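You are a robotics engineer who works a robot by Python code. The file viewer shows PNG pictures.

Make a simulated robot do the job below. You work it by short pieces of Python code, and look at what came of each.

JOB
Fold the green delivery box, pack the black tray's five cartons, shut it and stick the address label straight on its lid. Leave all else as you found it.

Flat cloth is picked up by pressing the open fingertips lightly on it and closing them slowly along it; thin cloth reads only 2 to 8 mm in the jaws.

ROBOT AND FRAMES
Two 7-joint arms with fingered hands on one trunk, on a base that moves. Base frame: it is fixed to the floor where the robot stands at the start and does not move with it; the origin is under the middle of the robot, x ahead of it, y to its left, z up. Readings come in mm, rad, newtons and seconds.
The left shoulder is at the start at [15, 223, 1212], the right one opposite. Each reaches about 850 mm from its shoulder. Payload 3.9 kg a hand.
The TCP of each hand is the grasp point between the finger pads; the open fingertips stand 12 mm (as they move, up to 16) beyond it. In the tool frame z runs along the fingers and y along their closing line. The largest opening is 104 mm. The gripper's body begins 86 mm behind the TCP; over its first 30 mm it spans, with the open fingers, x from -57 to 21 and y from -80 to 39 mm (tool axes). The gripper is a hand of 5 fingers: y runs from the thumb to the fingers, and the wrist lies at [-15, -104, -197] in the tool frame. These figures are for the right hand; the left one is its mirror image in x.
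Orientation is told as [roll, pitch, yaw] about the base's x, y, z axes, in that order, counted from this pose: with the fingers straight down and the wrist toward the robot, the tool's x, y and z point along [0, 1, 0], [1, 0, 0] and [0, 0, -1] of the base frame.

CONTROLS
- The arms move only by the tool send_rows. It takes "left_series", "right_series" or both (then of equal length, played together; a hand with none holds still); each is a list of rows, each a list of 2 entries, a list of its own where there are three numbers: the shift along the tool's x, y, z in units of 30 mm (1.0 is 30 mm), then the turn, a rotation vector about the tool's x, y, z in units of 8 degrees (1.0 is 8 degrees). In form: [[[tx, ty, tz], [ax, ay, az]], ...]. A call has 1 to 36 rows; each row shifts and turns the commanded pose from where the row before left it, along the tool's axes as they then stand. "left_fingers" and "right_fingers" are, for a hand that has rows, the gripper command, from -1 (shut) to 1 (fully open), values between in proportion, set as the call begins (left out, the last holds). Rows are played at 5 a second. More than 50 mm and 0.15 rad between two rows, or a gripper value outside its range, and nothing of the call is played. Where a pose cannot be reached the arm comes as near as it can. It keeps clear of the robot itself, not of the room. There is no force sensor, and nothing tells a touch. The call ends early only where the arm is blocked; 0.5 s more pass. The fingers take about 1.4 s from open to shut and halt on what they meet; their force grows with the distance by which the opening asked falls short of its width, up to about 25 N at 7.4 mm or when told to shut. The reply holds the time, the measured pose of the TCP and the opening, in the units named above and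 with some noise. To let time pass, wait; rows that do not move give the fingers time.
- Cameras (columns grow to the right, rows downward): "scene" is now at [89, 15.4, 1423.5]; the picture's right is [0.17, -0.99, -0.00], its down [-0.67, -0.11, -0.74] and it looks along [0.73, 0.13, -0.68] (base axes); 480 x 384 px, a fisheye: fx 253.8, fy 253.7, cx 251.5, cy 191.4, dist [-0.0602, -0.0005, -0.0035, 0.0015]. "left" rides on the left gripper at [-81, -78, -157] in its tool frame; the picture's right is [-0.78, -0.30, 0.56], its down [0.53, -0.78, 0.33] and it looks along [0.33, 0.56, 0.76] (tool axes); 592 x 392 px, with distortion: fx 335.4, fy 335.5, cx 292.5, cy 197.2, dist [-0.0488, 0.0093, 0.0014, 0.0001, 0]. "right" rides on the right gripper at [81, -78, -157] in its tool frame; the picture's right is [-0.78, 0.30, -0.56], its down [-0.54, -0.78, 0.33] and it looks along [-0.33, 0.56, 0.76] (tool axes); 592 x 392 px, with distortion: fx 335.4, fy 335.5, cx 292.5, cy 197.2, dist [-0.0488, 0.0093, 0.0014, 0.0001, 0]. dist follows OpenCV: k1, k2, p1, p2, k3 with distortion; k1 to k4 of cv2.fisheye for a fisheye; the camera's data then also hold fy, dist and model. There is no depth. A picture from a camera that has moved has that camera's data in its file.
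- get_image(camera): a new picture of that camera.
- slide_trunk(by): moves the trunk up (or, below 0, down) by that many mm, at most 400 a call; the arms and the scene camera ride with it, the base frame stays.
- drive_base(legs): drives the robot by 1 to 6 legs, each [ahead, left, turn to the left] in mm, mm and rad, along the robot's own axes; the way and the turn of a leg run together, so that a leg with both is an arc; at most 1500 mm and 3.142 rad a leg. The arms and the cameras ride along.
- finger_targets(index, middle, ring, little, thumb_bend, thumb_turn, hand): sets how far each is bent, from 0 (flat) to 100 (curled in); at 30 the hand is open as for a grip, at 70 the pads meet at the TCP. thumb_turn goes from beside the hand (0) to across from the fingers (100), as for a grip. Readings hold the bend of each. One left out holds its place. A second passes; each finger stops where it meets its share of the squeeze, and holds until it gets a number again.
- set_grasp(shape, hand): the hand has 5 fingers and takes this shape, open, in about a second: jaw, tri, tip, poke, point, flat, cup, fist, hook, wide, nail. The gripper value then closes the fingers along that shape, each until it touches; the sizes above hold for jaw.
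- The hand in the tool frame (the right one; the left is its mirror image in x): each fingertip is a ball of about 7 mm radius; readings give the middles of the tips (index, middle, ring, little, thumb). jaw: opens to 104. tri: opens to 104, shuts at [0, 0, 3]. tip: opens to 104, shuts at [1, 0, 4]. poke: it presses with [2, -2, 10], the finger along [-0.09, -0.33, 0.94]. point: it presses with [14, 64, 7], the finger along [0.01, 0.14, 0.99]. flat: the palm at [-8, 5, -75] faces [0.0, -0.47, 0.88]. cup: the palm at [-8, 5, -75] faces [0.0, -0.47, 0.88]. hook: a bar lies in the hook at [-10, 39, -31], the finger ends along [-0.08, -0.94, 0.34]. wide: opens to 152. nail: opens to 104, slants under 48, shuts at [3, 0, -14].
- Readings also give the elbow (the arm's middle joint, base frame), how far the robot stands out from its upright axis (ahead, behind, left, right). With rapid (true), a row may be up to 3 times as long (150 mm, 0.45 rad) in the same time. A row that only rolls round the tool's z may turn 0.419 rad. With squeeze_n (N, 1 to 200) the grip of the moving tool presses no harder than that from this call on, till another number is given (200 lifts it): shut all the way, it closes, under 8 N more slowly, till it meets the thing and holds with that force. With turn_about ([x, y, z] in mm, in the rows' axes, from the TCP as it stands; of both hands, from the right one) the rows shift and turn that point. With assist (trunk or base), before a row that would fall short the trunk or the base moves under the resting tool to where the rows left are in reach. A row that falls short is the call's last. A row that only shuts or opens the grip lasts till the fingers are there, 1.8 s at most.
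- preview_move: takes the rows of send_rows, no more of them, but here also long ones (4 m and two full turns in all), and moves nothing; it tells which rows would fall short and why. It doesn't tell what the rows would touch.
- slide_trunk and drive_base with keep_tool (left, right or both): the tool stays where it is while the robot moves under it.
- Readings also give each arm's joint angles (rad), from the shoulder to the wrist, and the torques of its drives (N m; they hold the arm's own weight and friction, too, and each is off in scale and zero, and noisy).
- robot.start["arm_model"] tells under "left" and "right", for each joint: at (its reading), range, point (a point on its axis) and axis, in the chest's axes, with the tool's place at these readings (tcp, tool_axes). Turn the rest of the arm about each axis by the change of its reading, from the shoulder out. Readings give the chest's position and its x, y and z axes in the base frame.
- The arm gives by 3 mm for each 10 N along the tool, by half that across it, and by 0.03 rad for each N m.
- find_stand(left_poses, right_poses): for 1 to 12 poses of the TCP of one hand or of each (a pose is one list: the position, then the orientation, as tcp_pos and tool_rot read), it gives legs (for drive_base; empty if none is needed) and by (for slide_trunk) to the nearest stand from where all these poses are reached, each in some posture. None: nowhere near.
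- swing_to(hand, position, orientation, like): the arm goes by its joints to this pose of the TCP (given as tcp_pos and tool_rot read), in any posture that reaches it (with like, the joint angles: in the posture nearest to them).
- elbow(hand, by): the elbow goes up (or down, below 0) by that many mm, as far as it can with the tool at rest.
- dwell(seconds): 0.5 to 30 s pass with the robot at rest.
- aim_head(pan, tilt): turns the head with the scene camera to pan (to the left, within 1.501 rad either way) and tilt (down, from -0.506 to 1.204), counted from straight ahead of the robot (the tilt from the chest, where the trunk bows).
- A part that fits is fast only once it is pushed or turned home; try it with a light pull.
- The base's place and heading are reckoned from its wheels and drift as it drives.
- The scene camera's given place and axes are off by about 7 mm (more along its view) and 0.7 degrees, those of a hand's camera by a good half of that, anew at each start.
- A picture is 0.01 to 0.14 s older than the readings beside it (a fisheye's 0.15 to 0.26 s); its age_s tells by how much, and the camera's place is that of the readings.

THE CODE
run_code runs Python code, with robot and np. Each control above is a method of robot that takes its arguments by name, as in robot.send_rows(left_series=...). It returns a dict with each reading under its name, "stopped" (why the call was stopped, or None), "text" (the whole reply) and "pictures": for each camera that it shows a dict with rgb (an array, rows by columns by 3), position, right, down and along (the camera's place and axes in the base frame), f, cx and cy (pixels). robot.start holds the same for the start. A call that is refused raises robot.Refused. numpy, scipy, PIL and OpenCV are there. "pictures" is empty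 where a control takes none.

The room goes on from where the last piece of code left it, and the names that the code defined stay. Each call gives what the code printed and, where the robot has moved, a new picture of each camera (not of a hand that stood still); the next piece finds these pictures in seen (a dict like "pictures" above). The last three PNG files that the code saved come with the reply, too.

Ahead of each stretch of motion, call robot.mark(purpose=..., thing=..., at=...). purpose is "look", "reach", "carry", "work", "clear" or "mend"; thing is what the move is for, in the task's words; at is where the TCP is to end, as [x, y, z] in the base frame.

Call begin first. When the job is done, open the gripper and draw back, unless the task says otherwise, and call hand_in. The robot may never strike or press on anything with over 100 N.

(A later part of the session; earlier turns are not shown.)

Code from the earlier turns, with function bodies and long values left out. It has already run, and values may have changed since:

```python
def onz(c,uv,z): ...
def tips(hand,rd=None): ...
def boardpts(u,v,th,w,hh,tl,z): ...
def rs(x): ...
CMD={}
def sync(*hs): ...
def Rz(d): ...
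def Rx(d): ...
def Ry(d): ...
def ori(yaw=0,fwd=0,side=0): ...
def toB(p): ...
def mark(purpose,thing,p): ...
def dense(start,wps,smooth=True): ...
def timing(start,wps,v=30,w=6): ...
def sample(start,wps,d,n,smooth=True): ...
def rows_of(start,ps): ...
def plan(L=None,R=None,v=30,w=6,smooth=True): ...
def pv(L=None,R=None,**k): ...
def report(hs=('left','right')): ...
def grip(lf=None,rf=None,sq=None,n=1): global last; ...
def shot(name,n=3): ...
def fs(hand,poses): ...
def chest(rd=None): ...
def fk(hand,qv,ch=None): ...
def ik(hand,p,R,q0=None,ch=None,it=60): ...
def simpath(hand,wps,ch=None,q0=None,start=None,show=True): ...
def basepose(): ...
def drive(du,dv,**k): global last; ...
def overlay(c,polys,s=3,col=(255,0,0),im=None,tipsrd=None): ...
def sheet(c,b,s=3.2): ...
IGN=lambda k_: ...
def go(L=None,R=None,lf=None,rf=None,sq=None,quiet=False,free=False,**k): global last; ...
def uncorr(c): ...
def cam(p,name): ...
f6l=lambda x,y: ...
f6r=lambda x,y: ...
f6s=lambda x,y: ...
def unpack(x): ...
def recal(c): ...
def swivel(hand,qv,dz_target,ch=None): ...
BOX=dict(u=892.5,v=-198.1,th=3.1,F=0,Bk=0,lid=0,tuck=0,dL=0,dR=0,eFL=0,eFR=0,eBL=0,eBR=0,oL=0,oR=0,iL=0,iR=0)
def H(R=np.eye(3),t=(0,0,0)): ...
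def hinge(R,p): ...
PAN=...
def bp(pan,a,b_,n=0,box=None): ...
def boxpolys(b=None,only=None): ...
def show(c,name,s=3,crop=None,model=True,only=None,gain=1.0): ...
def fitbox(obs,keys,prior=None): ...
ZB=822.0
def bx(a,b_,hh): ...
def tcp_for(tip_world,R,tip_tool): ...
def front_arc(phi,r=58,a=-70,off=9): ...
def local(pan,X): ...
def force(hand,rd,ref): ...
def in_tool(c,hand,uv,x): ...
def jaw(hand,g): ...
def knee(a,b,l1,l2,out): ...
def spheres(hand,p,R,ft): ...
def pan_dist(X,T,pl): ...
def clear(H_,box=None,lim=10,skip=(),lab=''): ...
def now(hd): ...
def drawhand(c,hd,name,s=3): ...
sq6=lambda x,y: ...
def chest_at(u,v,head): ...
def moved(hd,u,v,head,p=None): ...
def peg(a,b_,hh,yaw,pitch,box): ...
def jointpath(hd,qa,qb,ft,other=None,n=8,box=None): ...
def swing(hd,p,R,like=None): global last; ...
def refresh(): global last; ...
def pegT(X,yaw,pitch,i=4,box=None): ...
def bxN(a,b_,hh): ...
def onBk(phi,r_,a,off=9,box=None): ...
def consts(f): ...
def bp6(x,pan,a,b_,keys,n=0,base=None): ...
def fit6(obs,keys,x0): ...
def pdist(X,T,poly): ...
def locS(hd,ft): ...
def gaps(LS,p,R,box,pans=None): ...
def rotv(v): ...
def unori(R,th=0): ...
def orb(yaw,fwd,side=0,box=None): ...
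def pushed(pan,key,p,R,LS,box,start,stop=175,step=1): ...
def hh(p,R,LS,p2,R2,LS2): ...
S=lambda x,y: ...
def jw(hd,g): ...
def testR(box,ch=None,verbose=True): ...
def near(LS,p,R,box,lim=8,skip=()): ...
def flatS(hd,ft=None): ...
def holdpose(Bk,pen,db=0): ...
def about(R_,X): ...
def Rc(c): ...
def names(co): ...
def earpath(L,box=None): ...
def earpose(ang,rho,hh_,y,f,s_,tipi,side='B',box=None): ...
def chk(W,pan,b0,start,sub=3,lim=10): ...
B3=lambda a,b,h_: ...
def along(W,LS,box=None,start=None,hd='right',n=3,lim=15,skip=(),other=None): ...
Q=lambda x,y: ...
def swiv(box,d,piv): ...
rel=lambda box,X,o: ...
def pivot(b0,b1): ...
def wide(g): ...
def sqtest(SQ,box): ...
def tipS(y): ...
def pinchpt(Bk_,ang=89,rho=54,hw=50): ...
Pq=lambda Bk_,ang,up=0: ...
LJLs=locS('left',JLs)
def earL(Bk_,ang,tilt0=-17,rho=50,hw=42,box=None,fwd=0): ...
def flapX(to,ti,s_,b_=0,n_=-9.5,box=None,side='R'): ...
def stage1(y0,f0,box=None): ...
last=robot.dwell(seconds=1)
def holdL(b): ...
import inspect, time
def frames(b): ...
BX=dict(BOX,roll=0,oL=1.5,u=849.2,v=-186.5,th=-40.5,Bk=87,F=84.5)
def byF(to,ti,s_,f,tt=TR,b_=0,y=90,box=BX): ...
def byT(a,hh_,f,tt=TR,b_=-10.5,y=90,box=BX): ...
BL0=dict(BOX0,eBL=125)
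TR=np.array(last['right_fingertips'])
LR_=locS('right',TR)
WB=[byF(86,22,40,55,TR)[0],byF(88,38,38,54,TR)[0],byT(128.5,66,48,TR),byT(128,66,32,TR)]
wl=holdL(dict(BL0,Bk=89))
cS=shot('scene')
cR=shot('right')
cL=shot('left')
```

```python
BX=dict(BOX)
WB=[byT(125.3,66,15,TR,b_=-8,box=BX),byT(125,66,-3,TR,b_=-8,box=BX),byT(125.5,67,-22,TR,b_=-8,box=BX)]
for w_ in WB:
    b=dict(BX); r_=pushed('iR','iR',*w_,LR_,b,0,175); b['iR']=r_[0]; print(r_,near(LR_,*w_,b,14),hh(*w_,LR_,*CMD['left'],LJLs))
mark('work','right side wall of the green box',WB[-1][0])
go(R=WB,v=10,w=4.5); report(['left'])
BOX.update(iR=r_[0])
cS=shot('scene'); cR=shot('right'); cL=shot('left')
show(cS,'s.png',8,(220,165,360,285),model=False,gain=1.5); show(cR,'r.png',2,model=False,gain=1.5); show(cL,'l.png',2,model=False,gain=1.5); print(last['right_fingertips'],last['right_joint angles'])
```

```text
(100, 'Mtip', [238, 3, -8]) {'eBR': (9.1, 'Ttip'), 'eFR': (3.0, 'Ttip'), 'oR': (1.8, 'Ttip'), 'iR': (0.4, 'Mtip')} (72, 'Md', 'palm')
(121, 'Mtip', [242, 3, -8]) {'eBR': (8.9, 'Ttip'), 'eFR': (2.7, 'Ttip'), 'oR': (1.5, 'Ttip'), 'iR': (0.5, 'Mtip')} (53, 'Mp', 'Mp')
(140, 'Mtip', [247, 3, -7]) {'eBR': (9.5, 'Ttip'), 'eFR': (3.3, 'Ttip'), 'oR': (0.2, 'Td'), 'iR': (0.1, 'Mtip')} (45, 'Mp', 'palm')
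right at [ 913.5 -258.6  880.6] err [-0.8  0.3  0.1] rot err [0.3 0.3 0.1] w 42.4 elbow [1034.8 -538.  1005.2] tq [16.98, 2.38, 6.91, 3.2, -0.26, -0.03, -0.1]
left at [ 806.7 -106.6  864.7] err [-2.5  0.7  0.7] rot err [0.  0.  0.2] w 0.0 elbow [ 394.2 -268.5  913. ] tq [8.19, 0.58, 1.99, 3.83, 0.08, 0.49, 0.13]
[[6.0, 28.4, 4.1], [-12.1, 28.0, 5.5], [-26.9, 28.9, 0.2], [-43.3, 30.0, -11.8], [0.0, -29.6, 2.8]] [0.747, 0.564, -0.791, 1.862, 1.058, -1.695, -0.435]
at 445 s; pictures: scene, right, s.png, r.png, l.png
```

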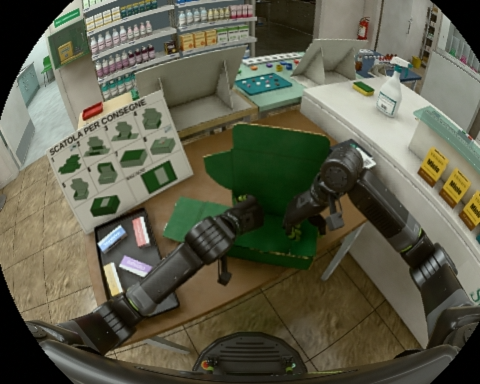

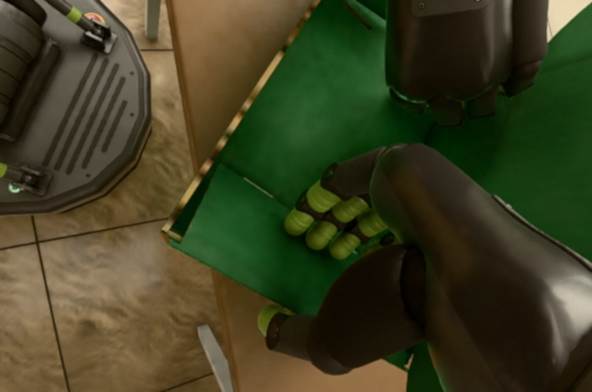

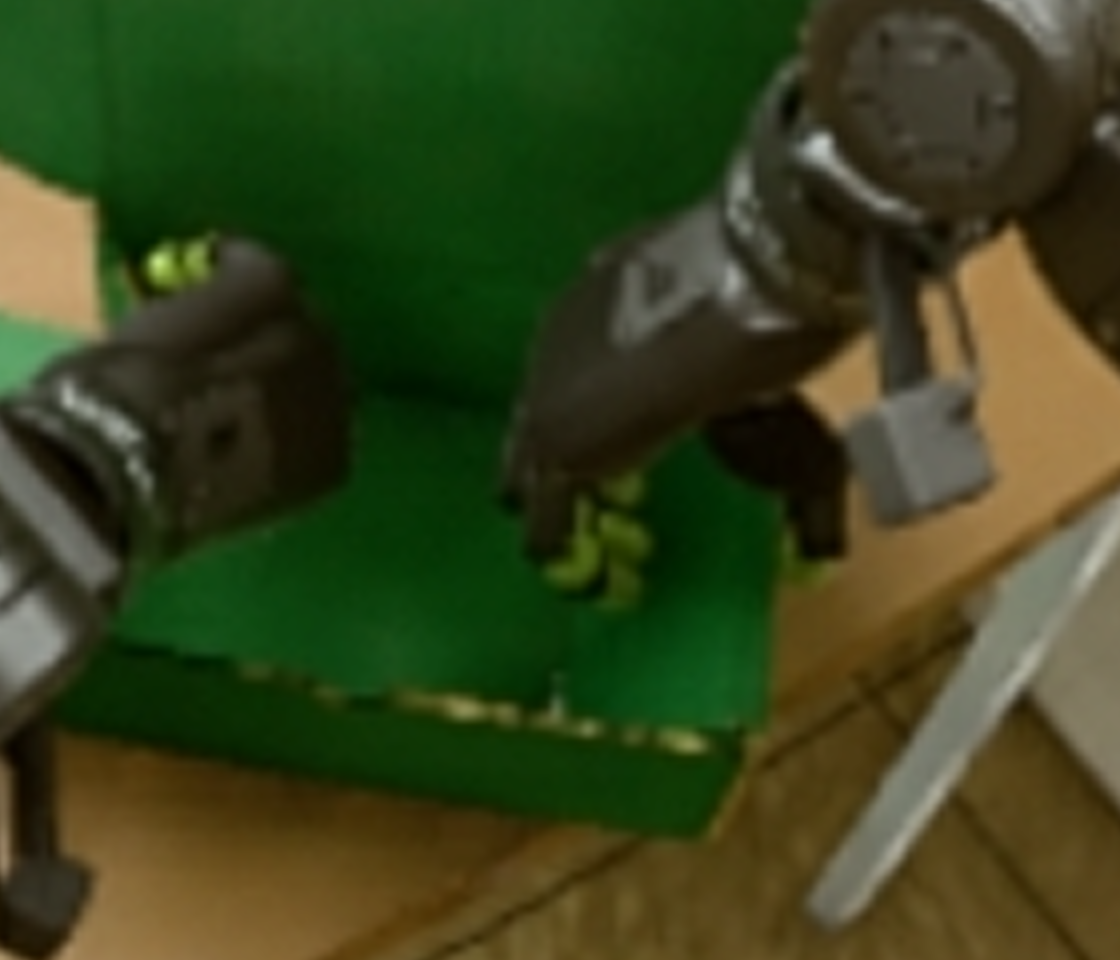

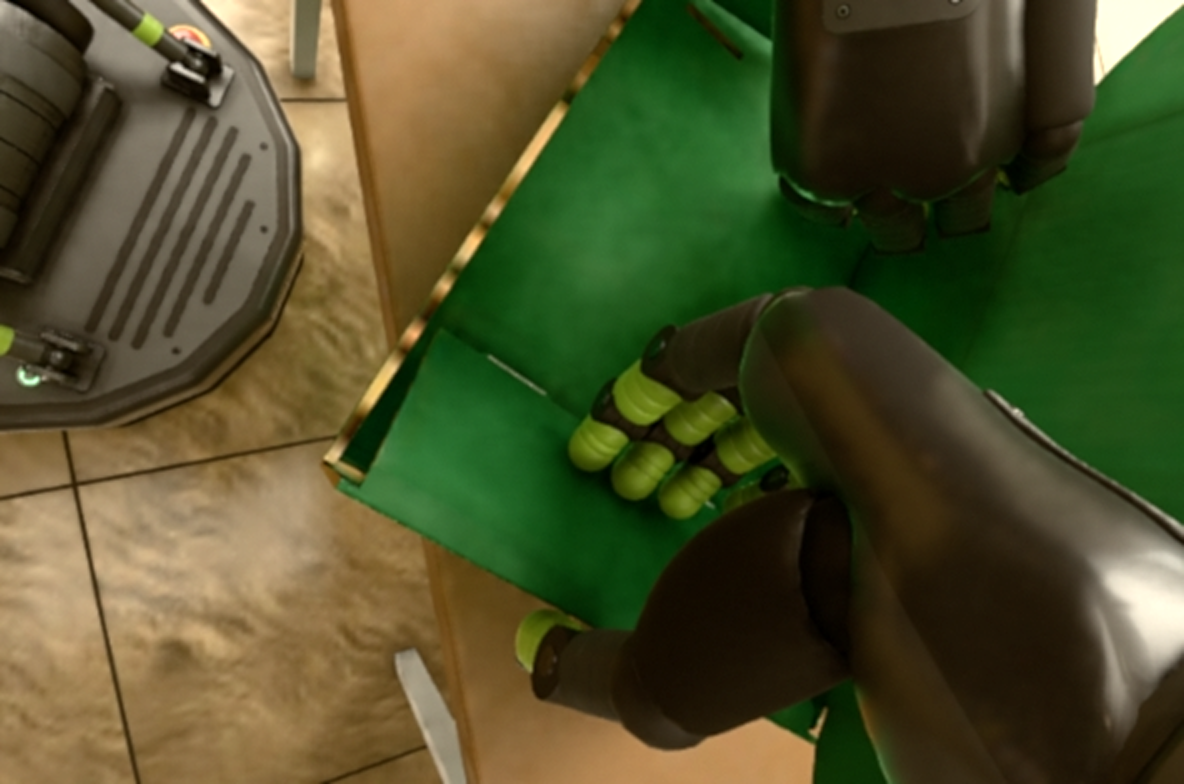

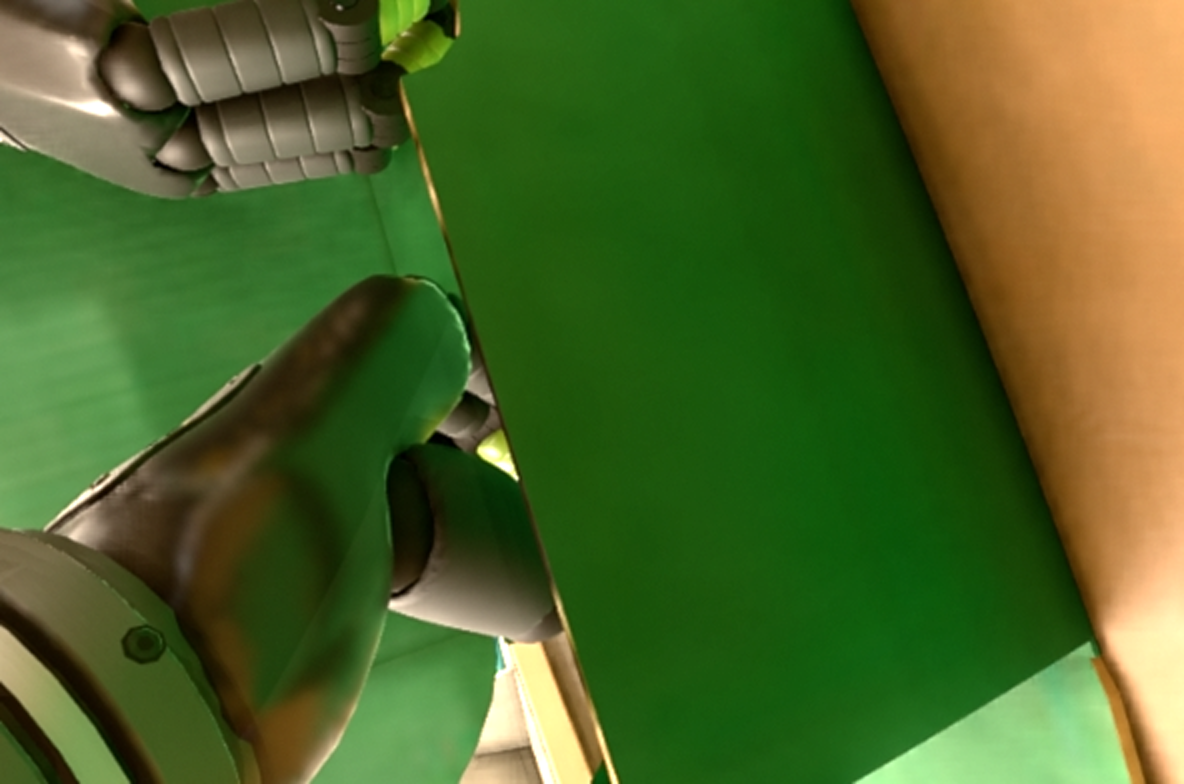

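```python
print(last['right_bend'])
w_=byT(126,55,-22,TR,b_=-8,box=BX)
mark('work','right side wall of the green box',w_[0])
go(R=[w_],v=8)
last=robot.finger_targets(index=74,middle=74,ring=74,hand='right'); print(last['right_bend'],last['right_fingertips']); report()
print([local('base',t).round(1) for t in tips('right')])
cR=shot('right'); cS=shot('scene')
show(cS,'s.png',8,(220,165,360,285),model=False,gain=1.5); show(cR,'r.png',2,model=False,gain=1.5)
```

```text
[54.0, 53.0, 54.0, 54.0, 53.0, 100.0]
right at [ 913.8 -259.9  868.9] err [-0.9 -0.7  0.4] rot err [0.3 0.3 0.1] w 43.5 elbow [1033.1 -541.9 1002.7] tq [15.87, 3.14, 6.54, 3.72, 0.16, -0.16, 0.01]
[65.0, 57.0, 69.0, 54.0, 55.0, 100.0] [[7.4, 15.2, 2.6], [-11.3, 23.5, 5.3], [-28.2, 10.8, -3.4], [-43.3, 30.0, -11.8], [0.4, -29.5, 2.9]]
left at [ 807.2 -107.   864.6] err [-2.1  0.3  0.6] rot err [0.1 0.1 0.1] w 0.0 elbow [ 394.2 -268.5  913. ] tq [8.42, 0.73, 2.37, 3.71, -0.05, 0.39, 0.17]
right at [ 913.7 -260.   868.5] err [-1.  -0.8 -0. ] rot err [0.3 0.3 0.1] w 30.6 elbow [1030.3 -541.7 1002.2] tq [17.27, 3.18, 7.47, 3.79, -0.02, -0.14, 0.02]
[array([ 84.1, -16.7,  38.5]), array([77.4,  2. , 33. ]), array([85.9, 18.9, 45.7]), array([65. , 34. , 46.5]), array([125.8,  -9.6,  54.6])]
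at 447 s; pictures: scene, right, s.png, r.png
```

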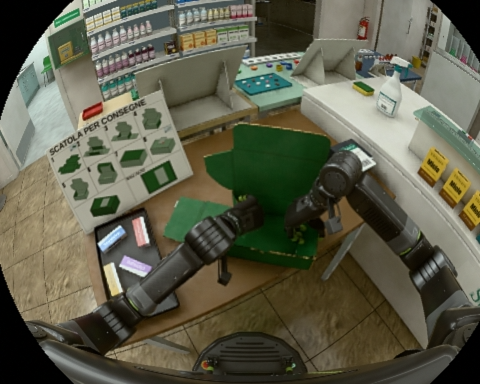

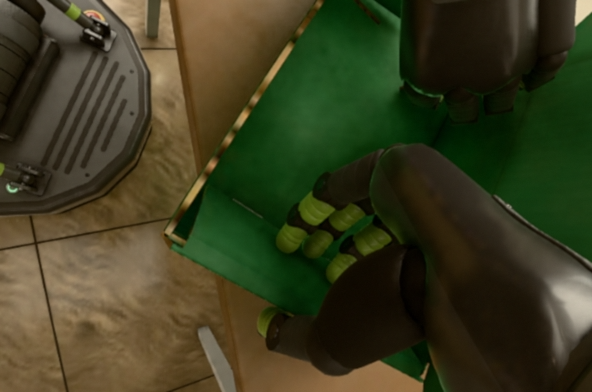

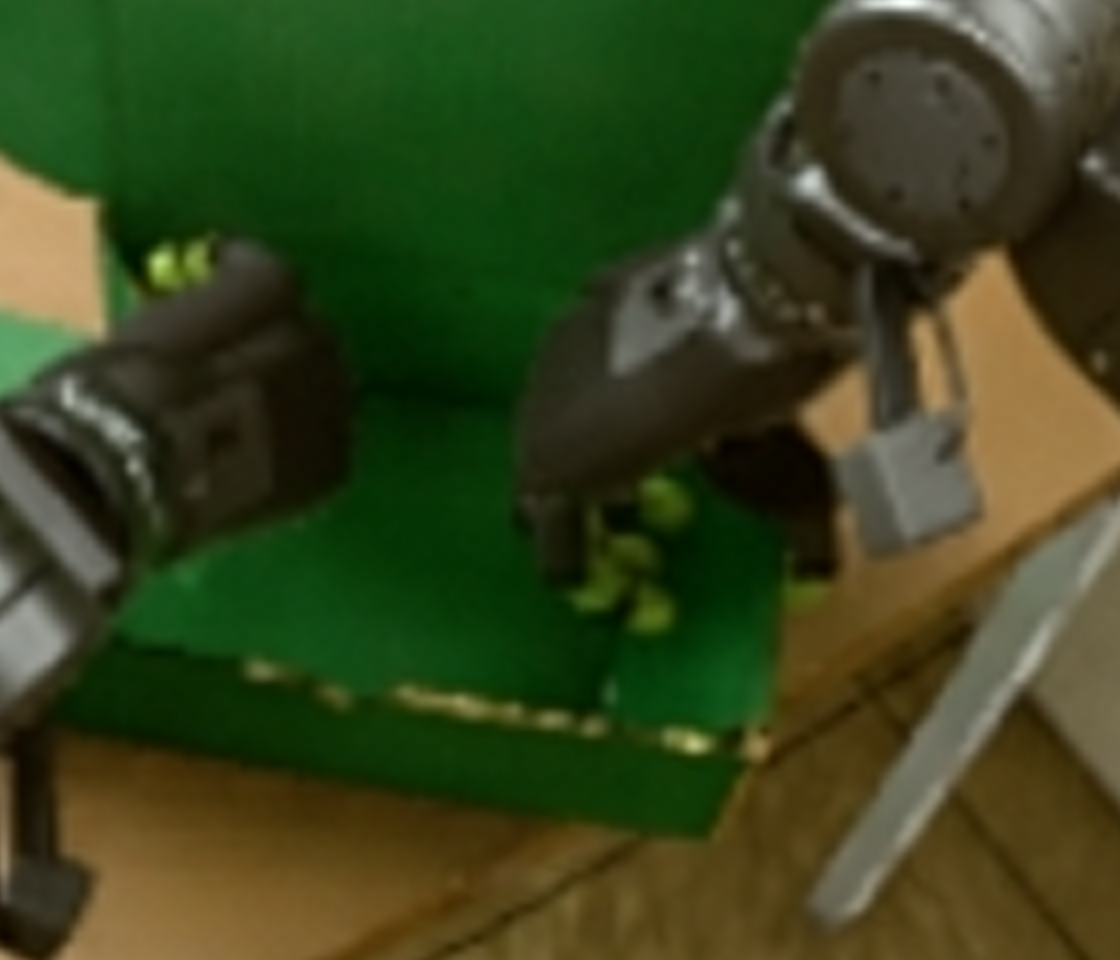

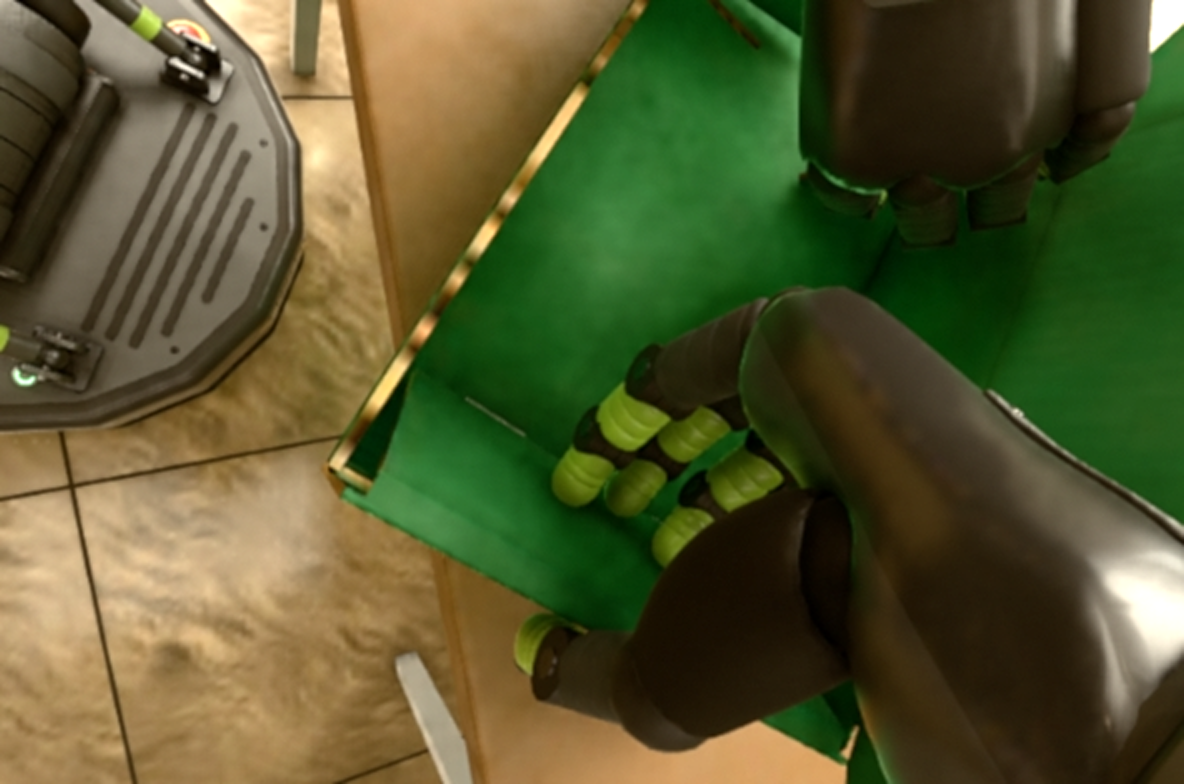

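```python
last=robot.finger_targets(index=84,middle=84,ring=84,hand='right'); print(last['right_bend'],last['right_fingertips']); report()
print([local('base',t).round(1) for t in tips('right')])
cR=shot('right'); cS=shot('scene')
show(cS,'s.png',8,(220,165,360,285),model=False,gain=1.5); show(cR,'r.png',3,(120,80,480,392),model=False,gain=1.8)
```

```text
[72.0, 72.0, 75.0, 54.0, 55.0, 100.0] [[5.7, 3.7, -0.5], [-10.0, 5.8, -0.2], [-26.3, -2.2, -10.1], [-43.3, 30.0, -11.8], [-0.7, -33.1, 3.8]]
left at [ 808.4 -106.5  863.1] err [-0.8  0.8 -0.9] rot err [0.  0.1 0. ] w 0.0 elbow [ 394.2 -268.5  913. ] tq [9.3, 1.3, 2.9, 3.95, -0.3, 0.37, 0.19]
right at [ 913.8 -259.8  868.4] err [-0.8 -0.6 -0.1] rot err [0.5 0.4 0.3] w 23.2 elbow [1029.  -543.2 1003.1] tq [16.81, 3.59, 7.08, 3.87, -0.03, -0.22, 0.04]
[array([ 93.7, -14.7,  45.5]), array([91.8,  1. , 44.5]), array([95.5, 17.3, 56.6]), array([64.9, 34.1, 46.5]), array([129.5,  -8.2,  54.9])]
at 449 s; pictures: scene, right, s.png, r.png
```

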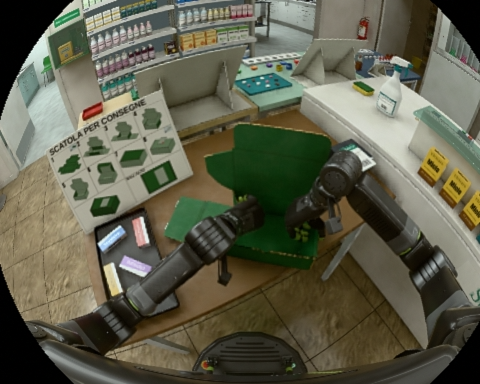

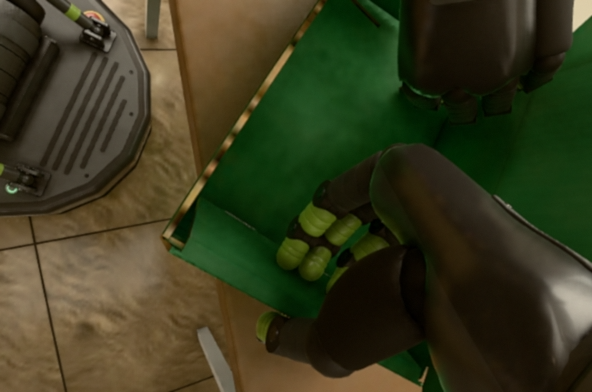

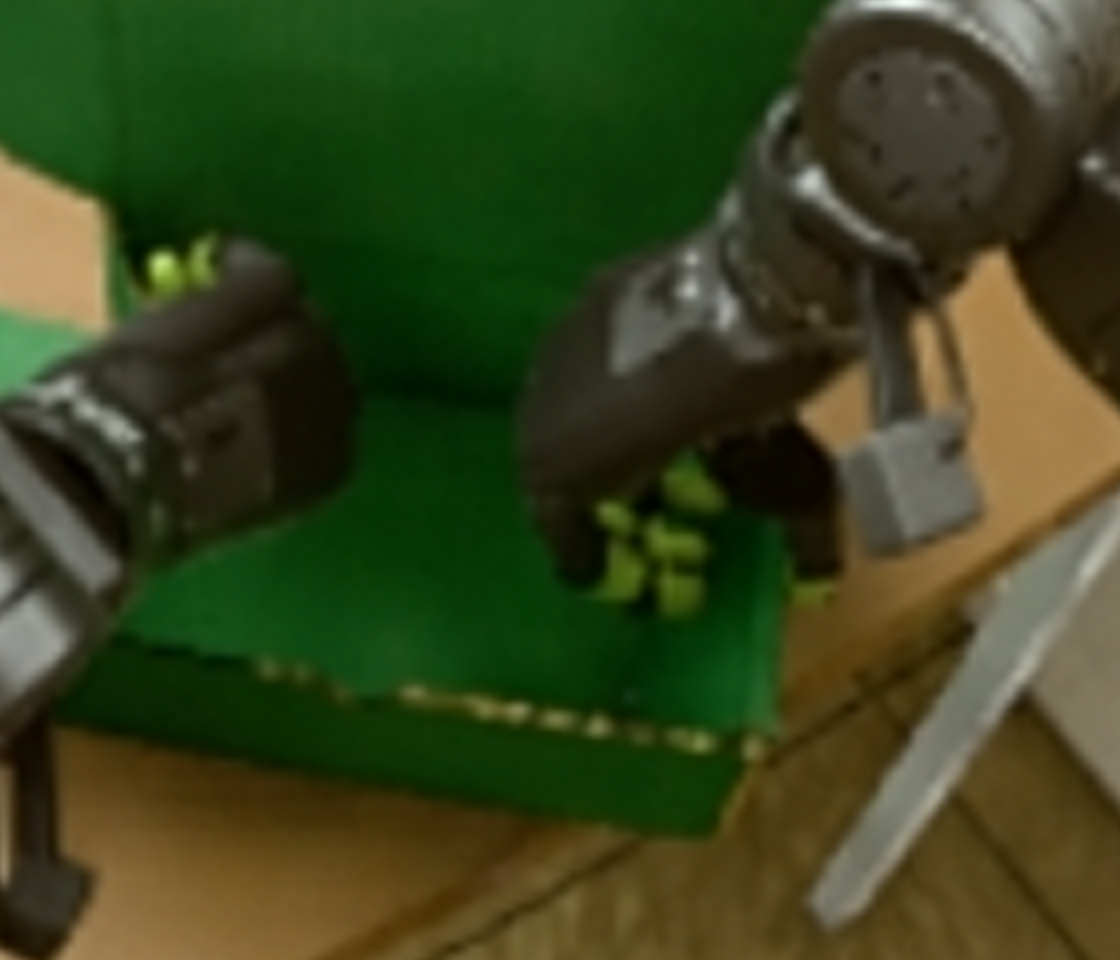

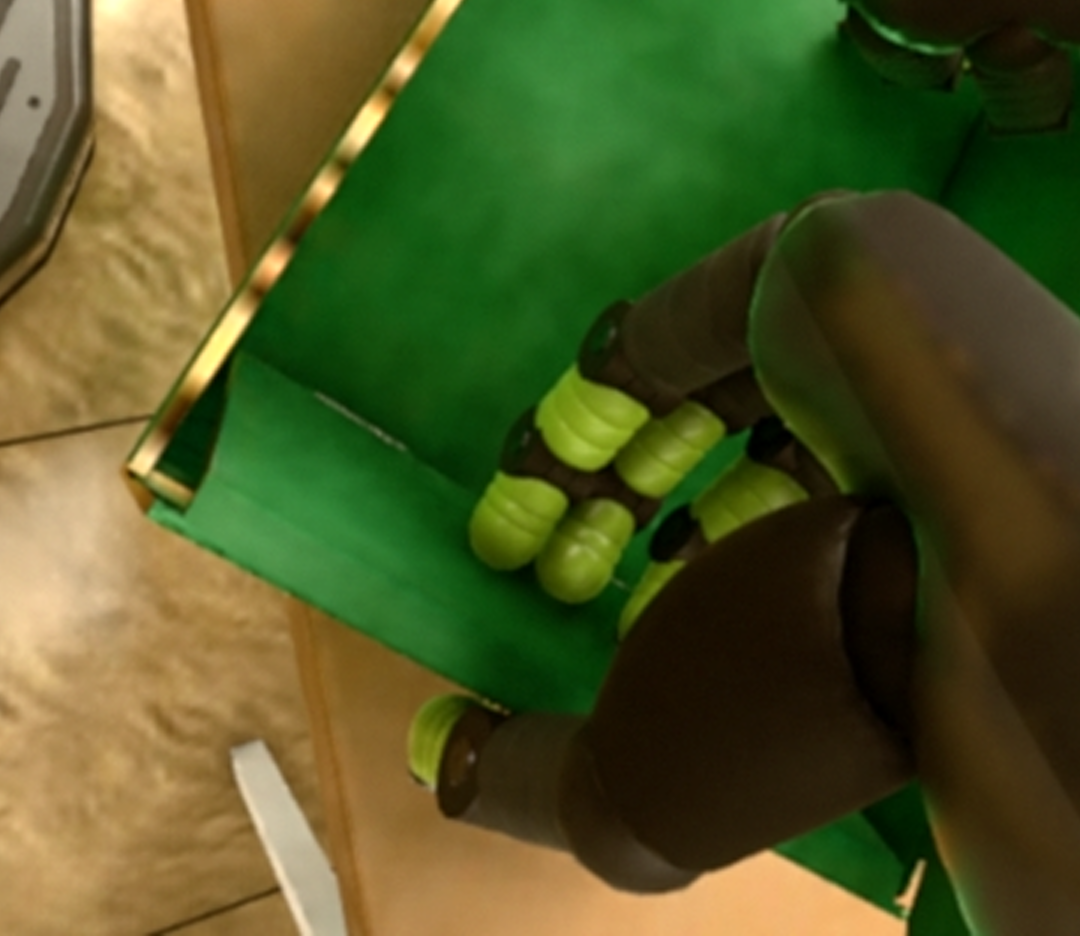

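```python
for uv in((226,211.7),(255,229),(199.5,197)):
    for z in(823.5,826.5,830): print(uv,z,local('base',onz(cR,uv,z)).round(1))
show(cR,'r.png',8,(150,180,300,300),model=False,gain=2.2)
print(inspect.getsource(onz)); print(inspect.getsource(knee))
```

```text
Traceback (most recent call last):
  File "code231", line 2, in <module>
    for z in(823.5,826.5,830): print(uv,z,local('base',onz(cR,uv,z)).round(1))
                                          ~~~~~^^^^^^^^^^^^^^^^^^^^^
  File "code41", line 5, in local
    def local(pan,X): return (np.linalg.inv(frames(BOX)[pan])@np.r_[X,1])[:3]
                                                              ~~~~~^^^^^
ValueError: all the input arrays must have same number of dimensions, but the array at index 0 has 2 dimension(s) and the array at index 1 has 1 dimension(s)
at 449 s; pictures: none, as the robot has not moved
```

```python
def LZ(c,uv,h_): return local('base',np.ravel(onz(c,uv,ZB+h_))).round(1)
for uv in((226,211.7),(255,229),(199.5,197)):
    print(uv,[LZ(cR,uv,z) for z in(1.5,4.5,8)])
print('top',[LZ(cR,uv,80) for uv in((169,252),(182,251),(186,256),(162,237),(287,316))], local('base',cR['position']) if 'position' in cR else cR.keys())
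show(cR,'r.png',8,(150,180,300,300),model=False,gain=2.2)
```

```text
(226, 211.7) [array([ 84.5, -49.7,   1.5]), array([ 84.9, -50.3,   4.5]), array([ 85.2, -51. ,   8. ])]
(255, 229) [array([ 84. , -26.7,   1.5]), array([ 84.3, -27.6,   4.5]), array([ 84.7, -28.7,   8. ])]
(199.5, 197) [array([ 85.6, -69.1,   1.5]), array([ 85.9, -69.4,   4.5]), array([ 86.3, -69.8,   8. ])]
top [array([118.1, -76.5,  80. ]), array([115.4, -72.4,  80. ]), array([116.3, -70. ,  80. ]), array([114.5, -81.8,  80. ]), array([118. , -17.6,  80. ])] [108.2 -94.  218. ]
at 449 s; pictures: r.png
```

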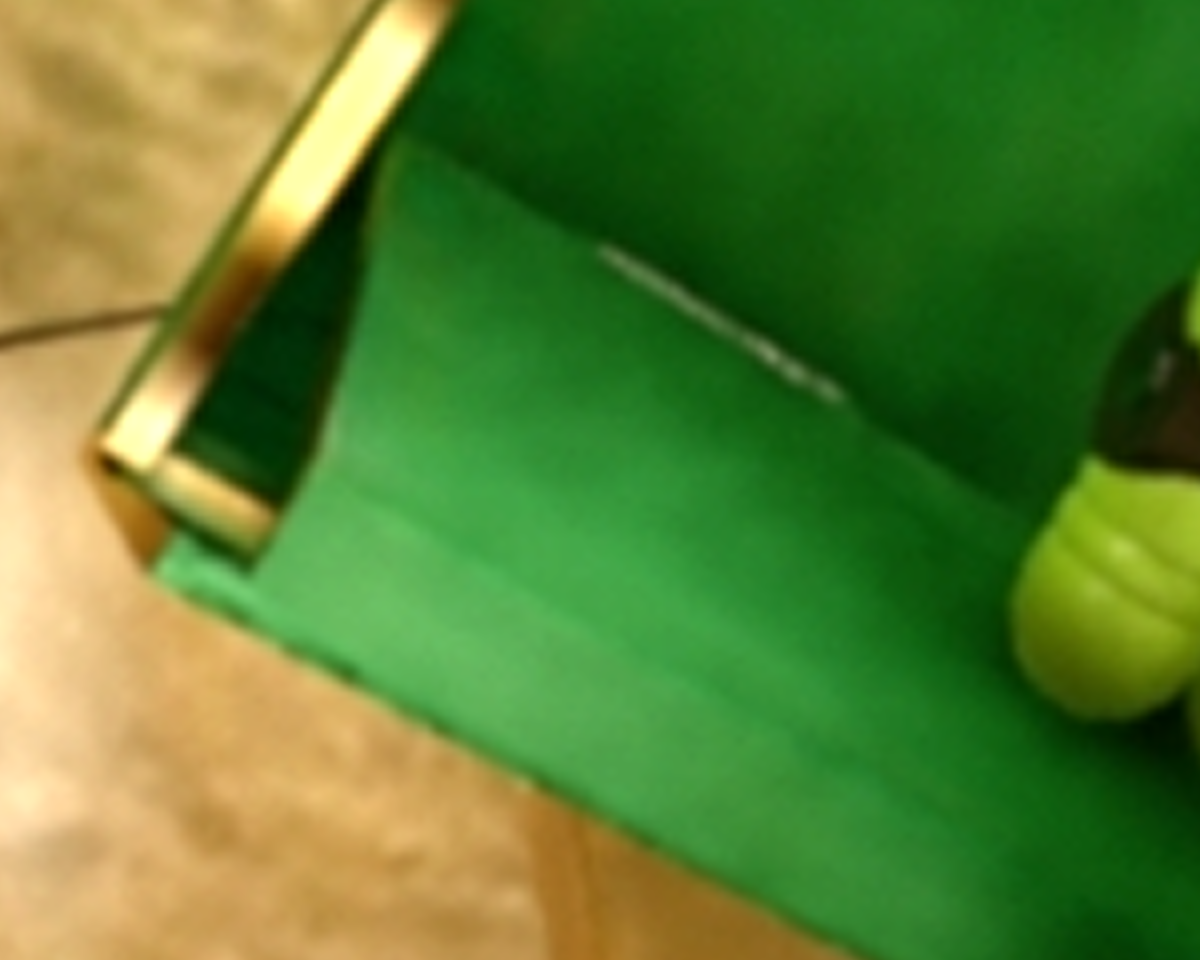

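```python
PAN['oR']=[(116.5,-77.4),(196,-77.4),(196,77.4),(116.5,77.4)]; PAN['oL']=[(-a,b) for a,b in PAN['oR']]
g2=-0.57; T2=wide(g2); L2=locS('right',T2); print(T2)
b=dict(BOX,oR=90,iR=164); 
for f,hT in((-22,55),(-14,42),(-8,30),(-6,23),(0,20),(-10,25)):
    w_=byT(126.3,hT,f,T2,b_=-8,box=BX); print(f,hT,[local('base',w_[0]+w_[1]@t).round() .tolist() for t in T2[:3]],near(L2,*w_,b,12,skip=('eFR','eBR')))
    X=L2[0]@w_[1].T+w_[0]; Xb=np.array([local('base',x) for x in X]); d=np.hypot(np.maximum(np.abs(Xb[:,0]-113)-5.5,0),np.maximum(Xb[:,2]-81,0))-L2[1]; m=Xb[:,2]>70; i=np.where(m)[0][d[m].argmin()]; print('   fold gap',d[i].round(1),L2[2][i])
```

```text
[[  5.9  23.8   4. ]
 [-10.8  23.7   4. ]
 [-27.1  24.2   0. ]
 [-41.9  25.  -12. ]
 [ -0.  -25.1   3.1]]
-22 55 [[81.0, -14.0, 36.0], [81.0, 3.0, 36.0], [79.0, 19.0, 39.0]] {'oR': (-2.5, 'Td'), 'iR': (3.1, 'Td')}
   fold gap -3.8 Td
-14 42 [[79.0, -14.0, 29.0], [79.0, 3.0, 29.0], [78.0, 19.0, 33.0]] {'oR': (0.4, 'Td'), 'iR': (6.1, 'Td')}
   fold gap -0.8 Td
-8 30 [[78.0, -14.0, 22.0], [78.0, 3.0, 22.0], [77.0, 19.0, 26.0]] {'oR': (1.5, 'Ttip'), 'iR': (8.8, 'Mtip')}
   fold gap 1.1 Tp
-6 23 [[78.0, -14.0, 17.0], [78.0, 3.0, 17.0], [77.0, 19.0, 21.0]] {'base': (9.2, 'Mtip'), 'oR': (1.4, 'Tp'), 'iR': (7.5, 'Tp'), 'table': (12, 'Mtip')}
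   fold gap -0.3 Tp
0 20 [[77.0, -14.0, 19.0], [78.0, 3.0, 19.0], [77.0, 19.0, 23.0]] {'base': (11.2, 'Mtip'), 'oR': (1.5, 'Ttip'), 'iR': (8.5, 'Mtip')}
   fold gap 4.6 Tp
-10 25 [[78.0, -14.0, 16.0], [78.0, 3.0, 16.0], [77.0, 19.0, 19.0]] {'base': (7.8, 'Mtip'), 'oR': (-1.1, 'Tp'), 'iR': (4.8, 'Tp'), 'table': (10, 'Mtip')}
   fold gap -2.8 Tp
at 449 s; pictures: none, as the robot has not moved
```

```python
g2=-0.60; T2=wide(g2); L2=locS('right',T2)
Wd=[byT(126.3,hT,f,T2,b_=-7,box=BX) for f,hT in((-15,48),(-7,33),(-1,21))]
mark('work','right side wall of the green box',Wd[-1][0])
go(R=Wd,rf=g2,v=7,w=3.5); print(last['right_bend'],[local('base',t).round(1).tolist() for t in tips('right')])
cR=shot('right'); show(cR,'r0.png',3,(120,80,480,392),model=False,gain=1.8)
last=robot.finger_targets(index=80,middle=80,ring=80,hand='right'); print(last['right_bend'],last['right_fingertips']); report()
print([local('base',t).round(1).tolist() for t in tips('right')])
cR=shot('right'); cS=shot('scene')
show(cS,'s.png',8,(220,165,360,285),model=False,gain=1.5); show(cR,'r.png',3,(120,80,480,392),model=False,gain=1.8)
```

```text
right at [ 916.3 -259.6  848.8] err [-2.7  2.1  3.1] rot err [0.2 0.2 0.3] w 26.6 elbow [1028.6 -616.3  985. ] tq [11.64, 6.99, 5.33, 2.44, -0.53, -0.53, 0.15]
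[72.0, 71.0, 73.0, 58.0, 55.0, 100.0] [[92.3, -13.9, 26.5], [91.5, 2.8, 27.2], [95.0, 18.5, 34.7], [73.4, 35.5, 37.9], [129.9, -6.2, 24.6]]
[74.0, 74.0, 75.0, 58.0, 52.0, 100.0] [[7.7, 0.9, -4.3], [-9.1, 1.4, -4.2], [-27.2, -0.3, -11.7], [-42.9, 25.2, -11.4], [-0.3, -33.5, 3.7]]
left at [ 807.9 -107.9  863. ] err [-1.4 -0.6 -1. ] rot err [ 0.2  0.3 -0.2] w 0.0 elbow [ 399.4 -269.8  911.3] tq [10.1, 2.24, 4.34, 3.67, -0.83, 0.26, 0.16]
right at [ 917.  -260.9  848.5] err [-2.   0.9  2.8] rot err [-0.   0.1  0.2] w 22.1 elbow [1028.6 -616.3  985. ] tq [12.38, 6.7, 6.48, 3.4, -0.05, -0.44, 0.04]
[[99.4, -15.4, 30.8], [98.8, 1.4, 30.7], [100.3, 19.5, 38.1], [74.8, 35.2, 37.4], [133.9, -7.3, 23.3]]
at 452 s; pictures: scene, right, r0.png, s.png, r.png
```

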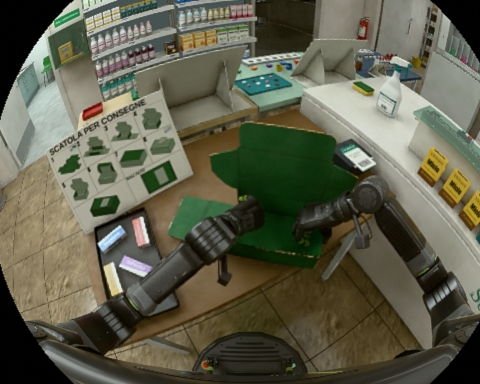

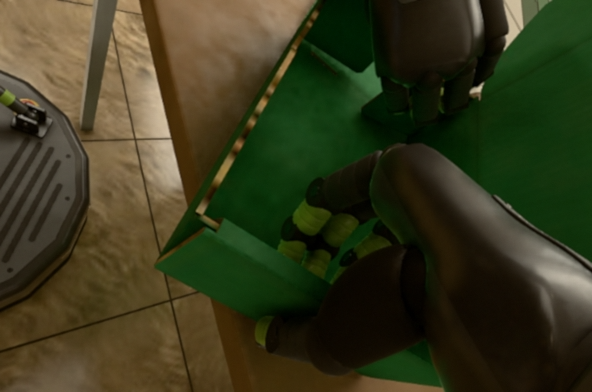

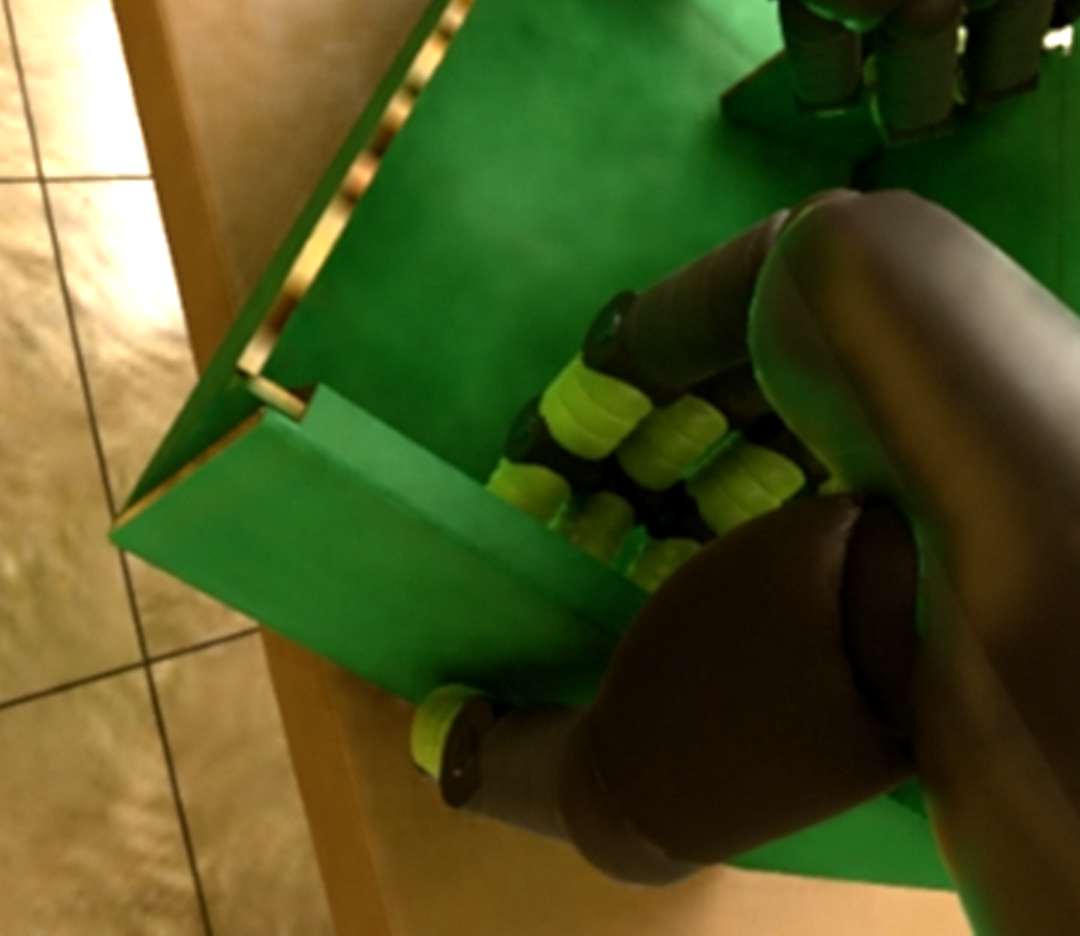

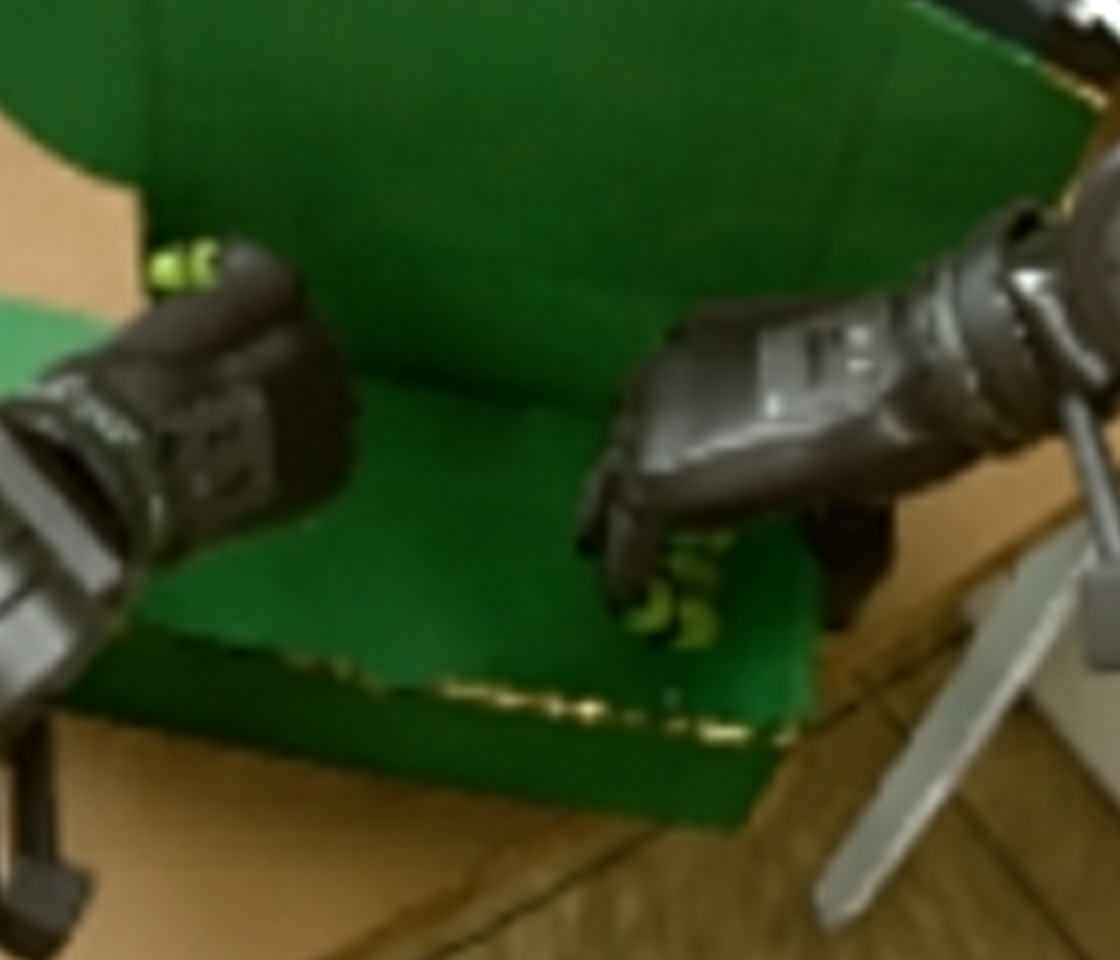

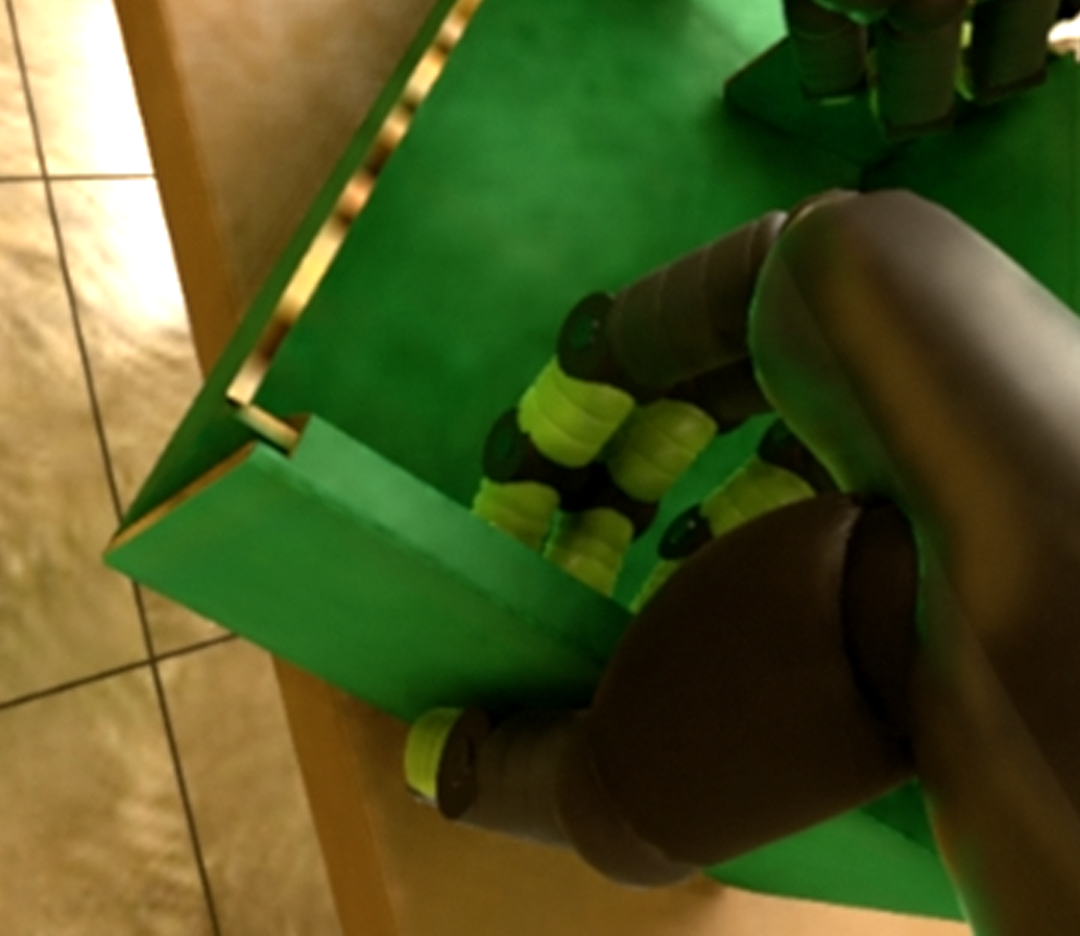

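```python
grip(rf=-1,sq=200); print(last['right_bend'],last['right_fingertips']); report(['left'])
print([local('base',t).round(1).tolist() for t in tips('right')])
cR=shot('right'); cS=shot('scene')
show(cS,'s.png',8,(220,165,360,285),model=False,gain=1.5); show(cR,'r.png',3,(120,80,480,392),model=False,gain=1.8)
```

```text
right at [ 919.2 -263.1  847. ] err [ 0.3 -1.3  1.3] rot err [0.  0.2 0.1] w 16.3 elbow [1031.4 -613.8  986.3] tq [13.23, 3.59, 5.25, 4.34, 0.46, 0.52, 0.04]
[71.0, 70.0, 70.0, 69.0, 59.0, 100.0] [[6.2, 6.9, 1.2], [-11.5, 8.8, 0.8], [-27.5, 8.5, -1.7], [-43.0, 11.2, -12.2], [-1.4, -19.8, 2.6]]
left at [ 807.4 -104.6  861.6] err [-1.8  2.6 -2.4] rot err [-0.   0.3  0.1] w 0.0 elbow [ 399.4 -269.8  911.3] tq [8.45, -0.52, 1.97, 5.11, 0.09, 0.7, 0.18]
[[96.6, -14.1, 23.7], [94.7, 3.6, 24.0], [94.9, 19.6, 26.5], [92.1, 35.2, 36.9], [123.3, -6.4, 22.7]]
at 453 s; pictures: scene, right, s.png, r.png
```

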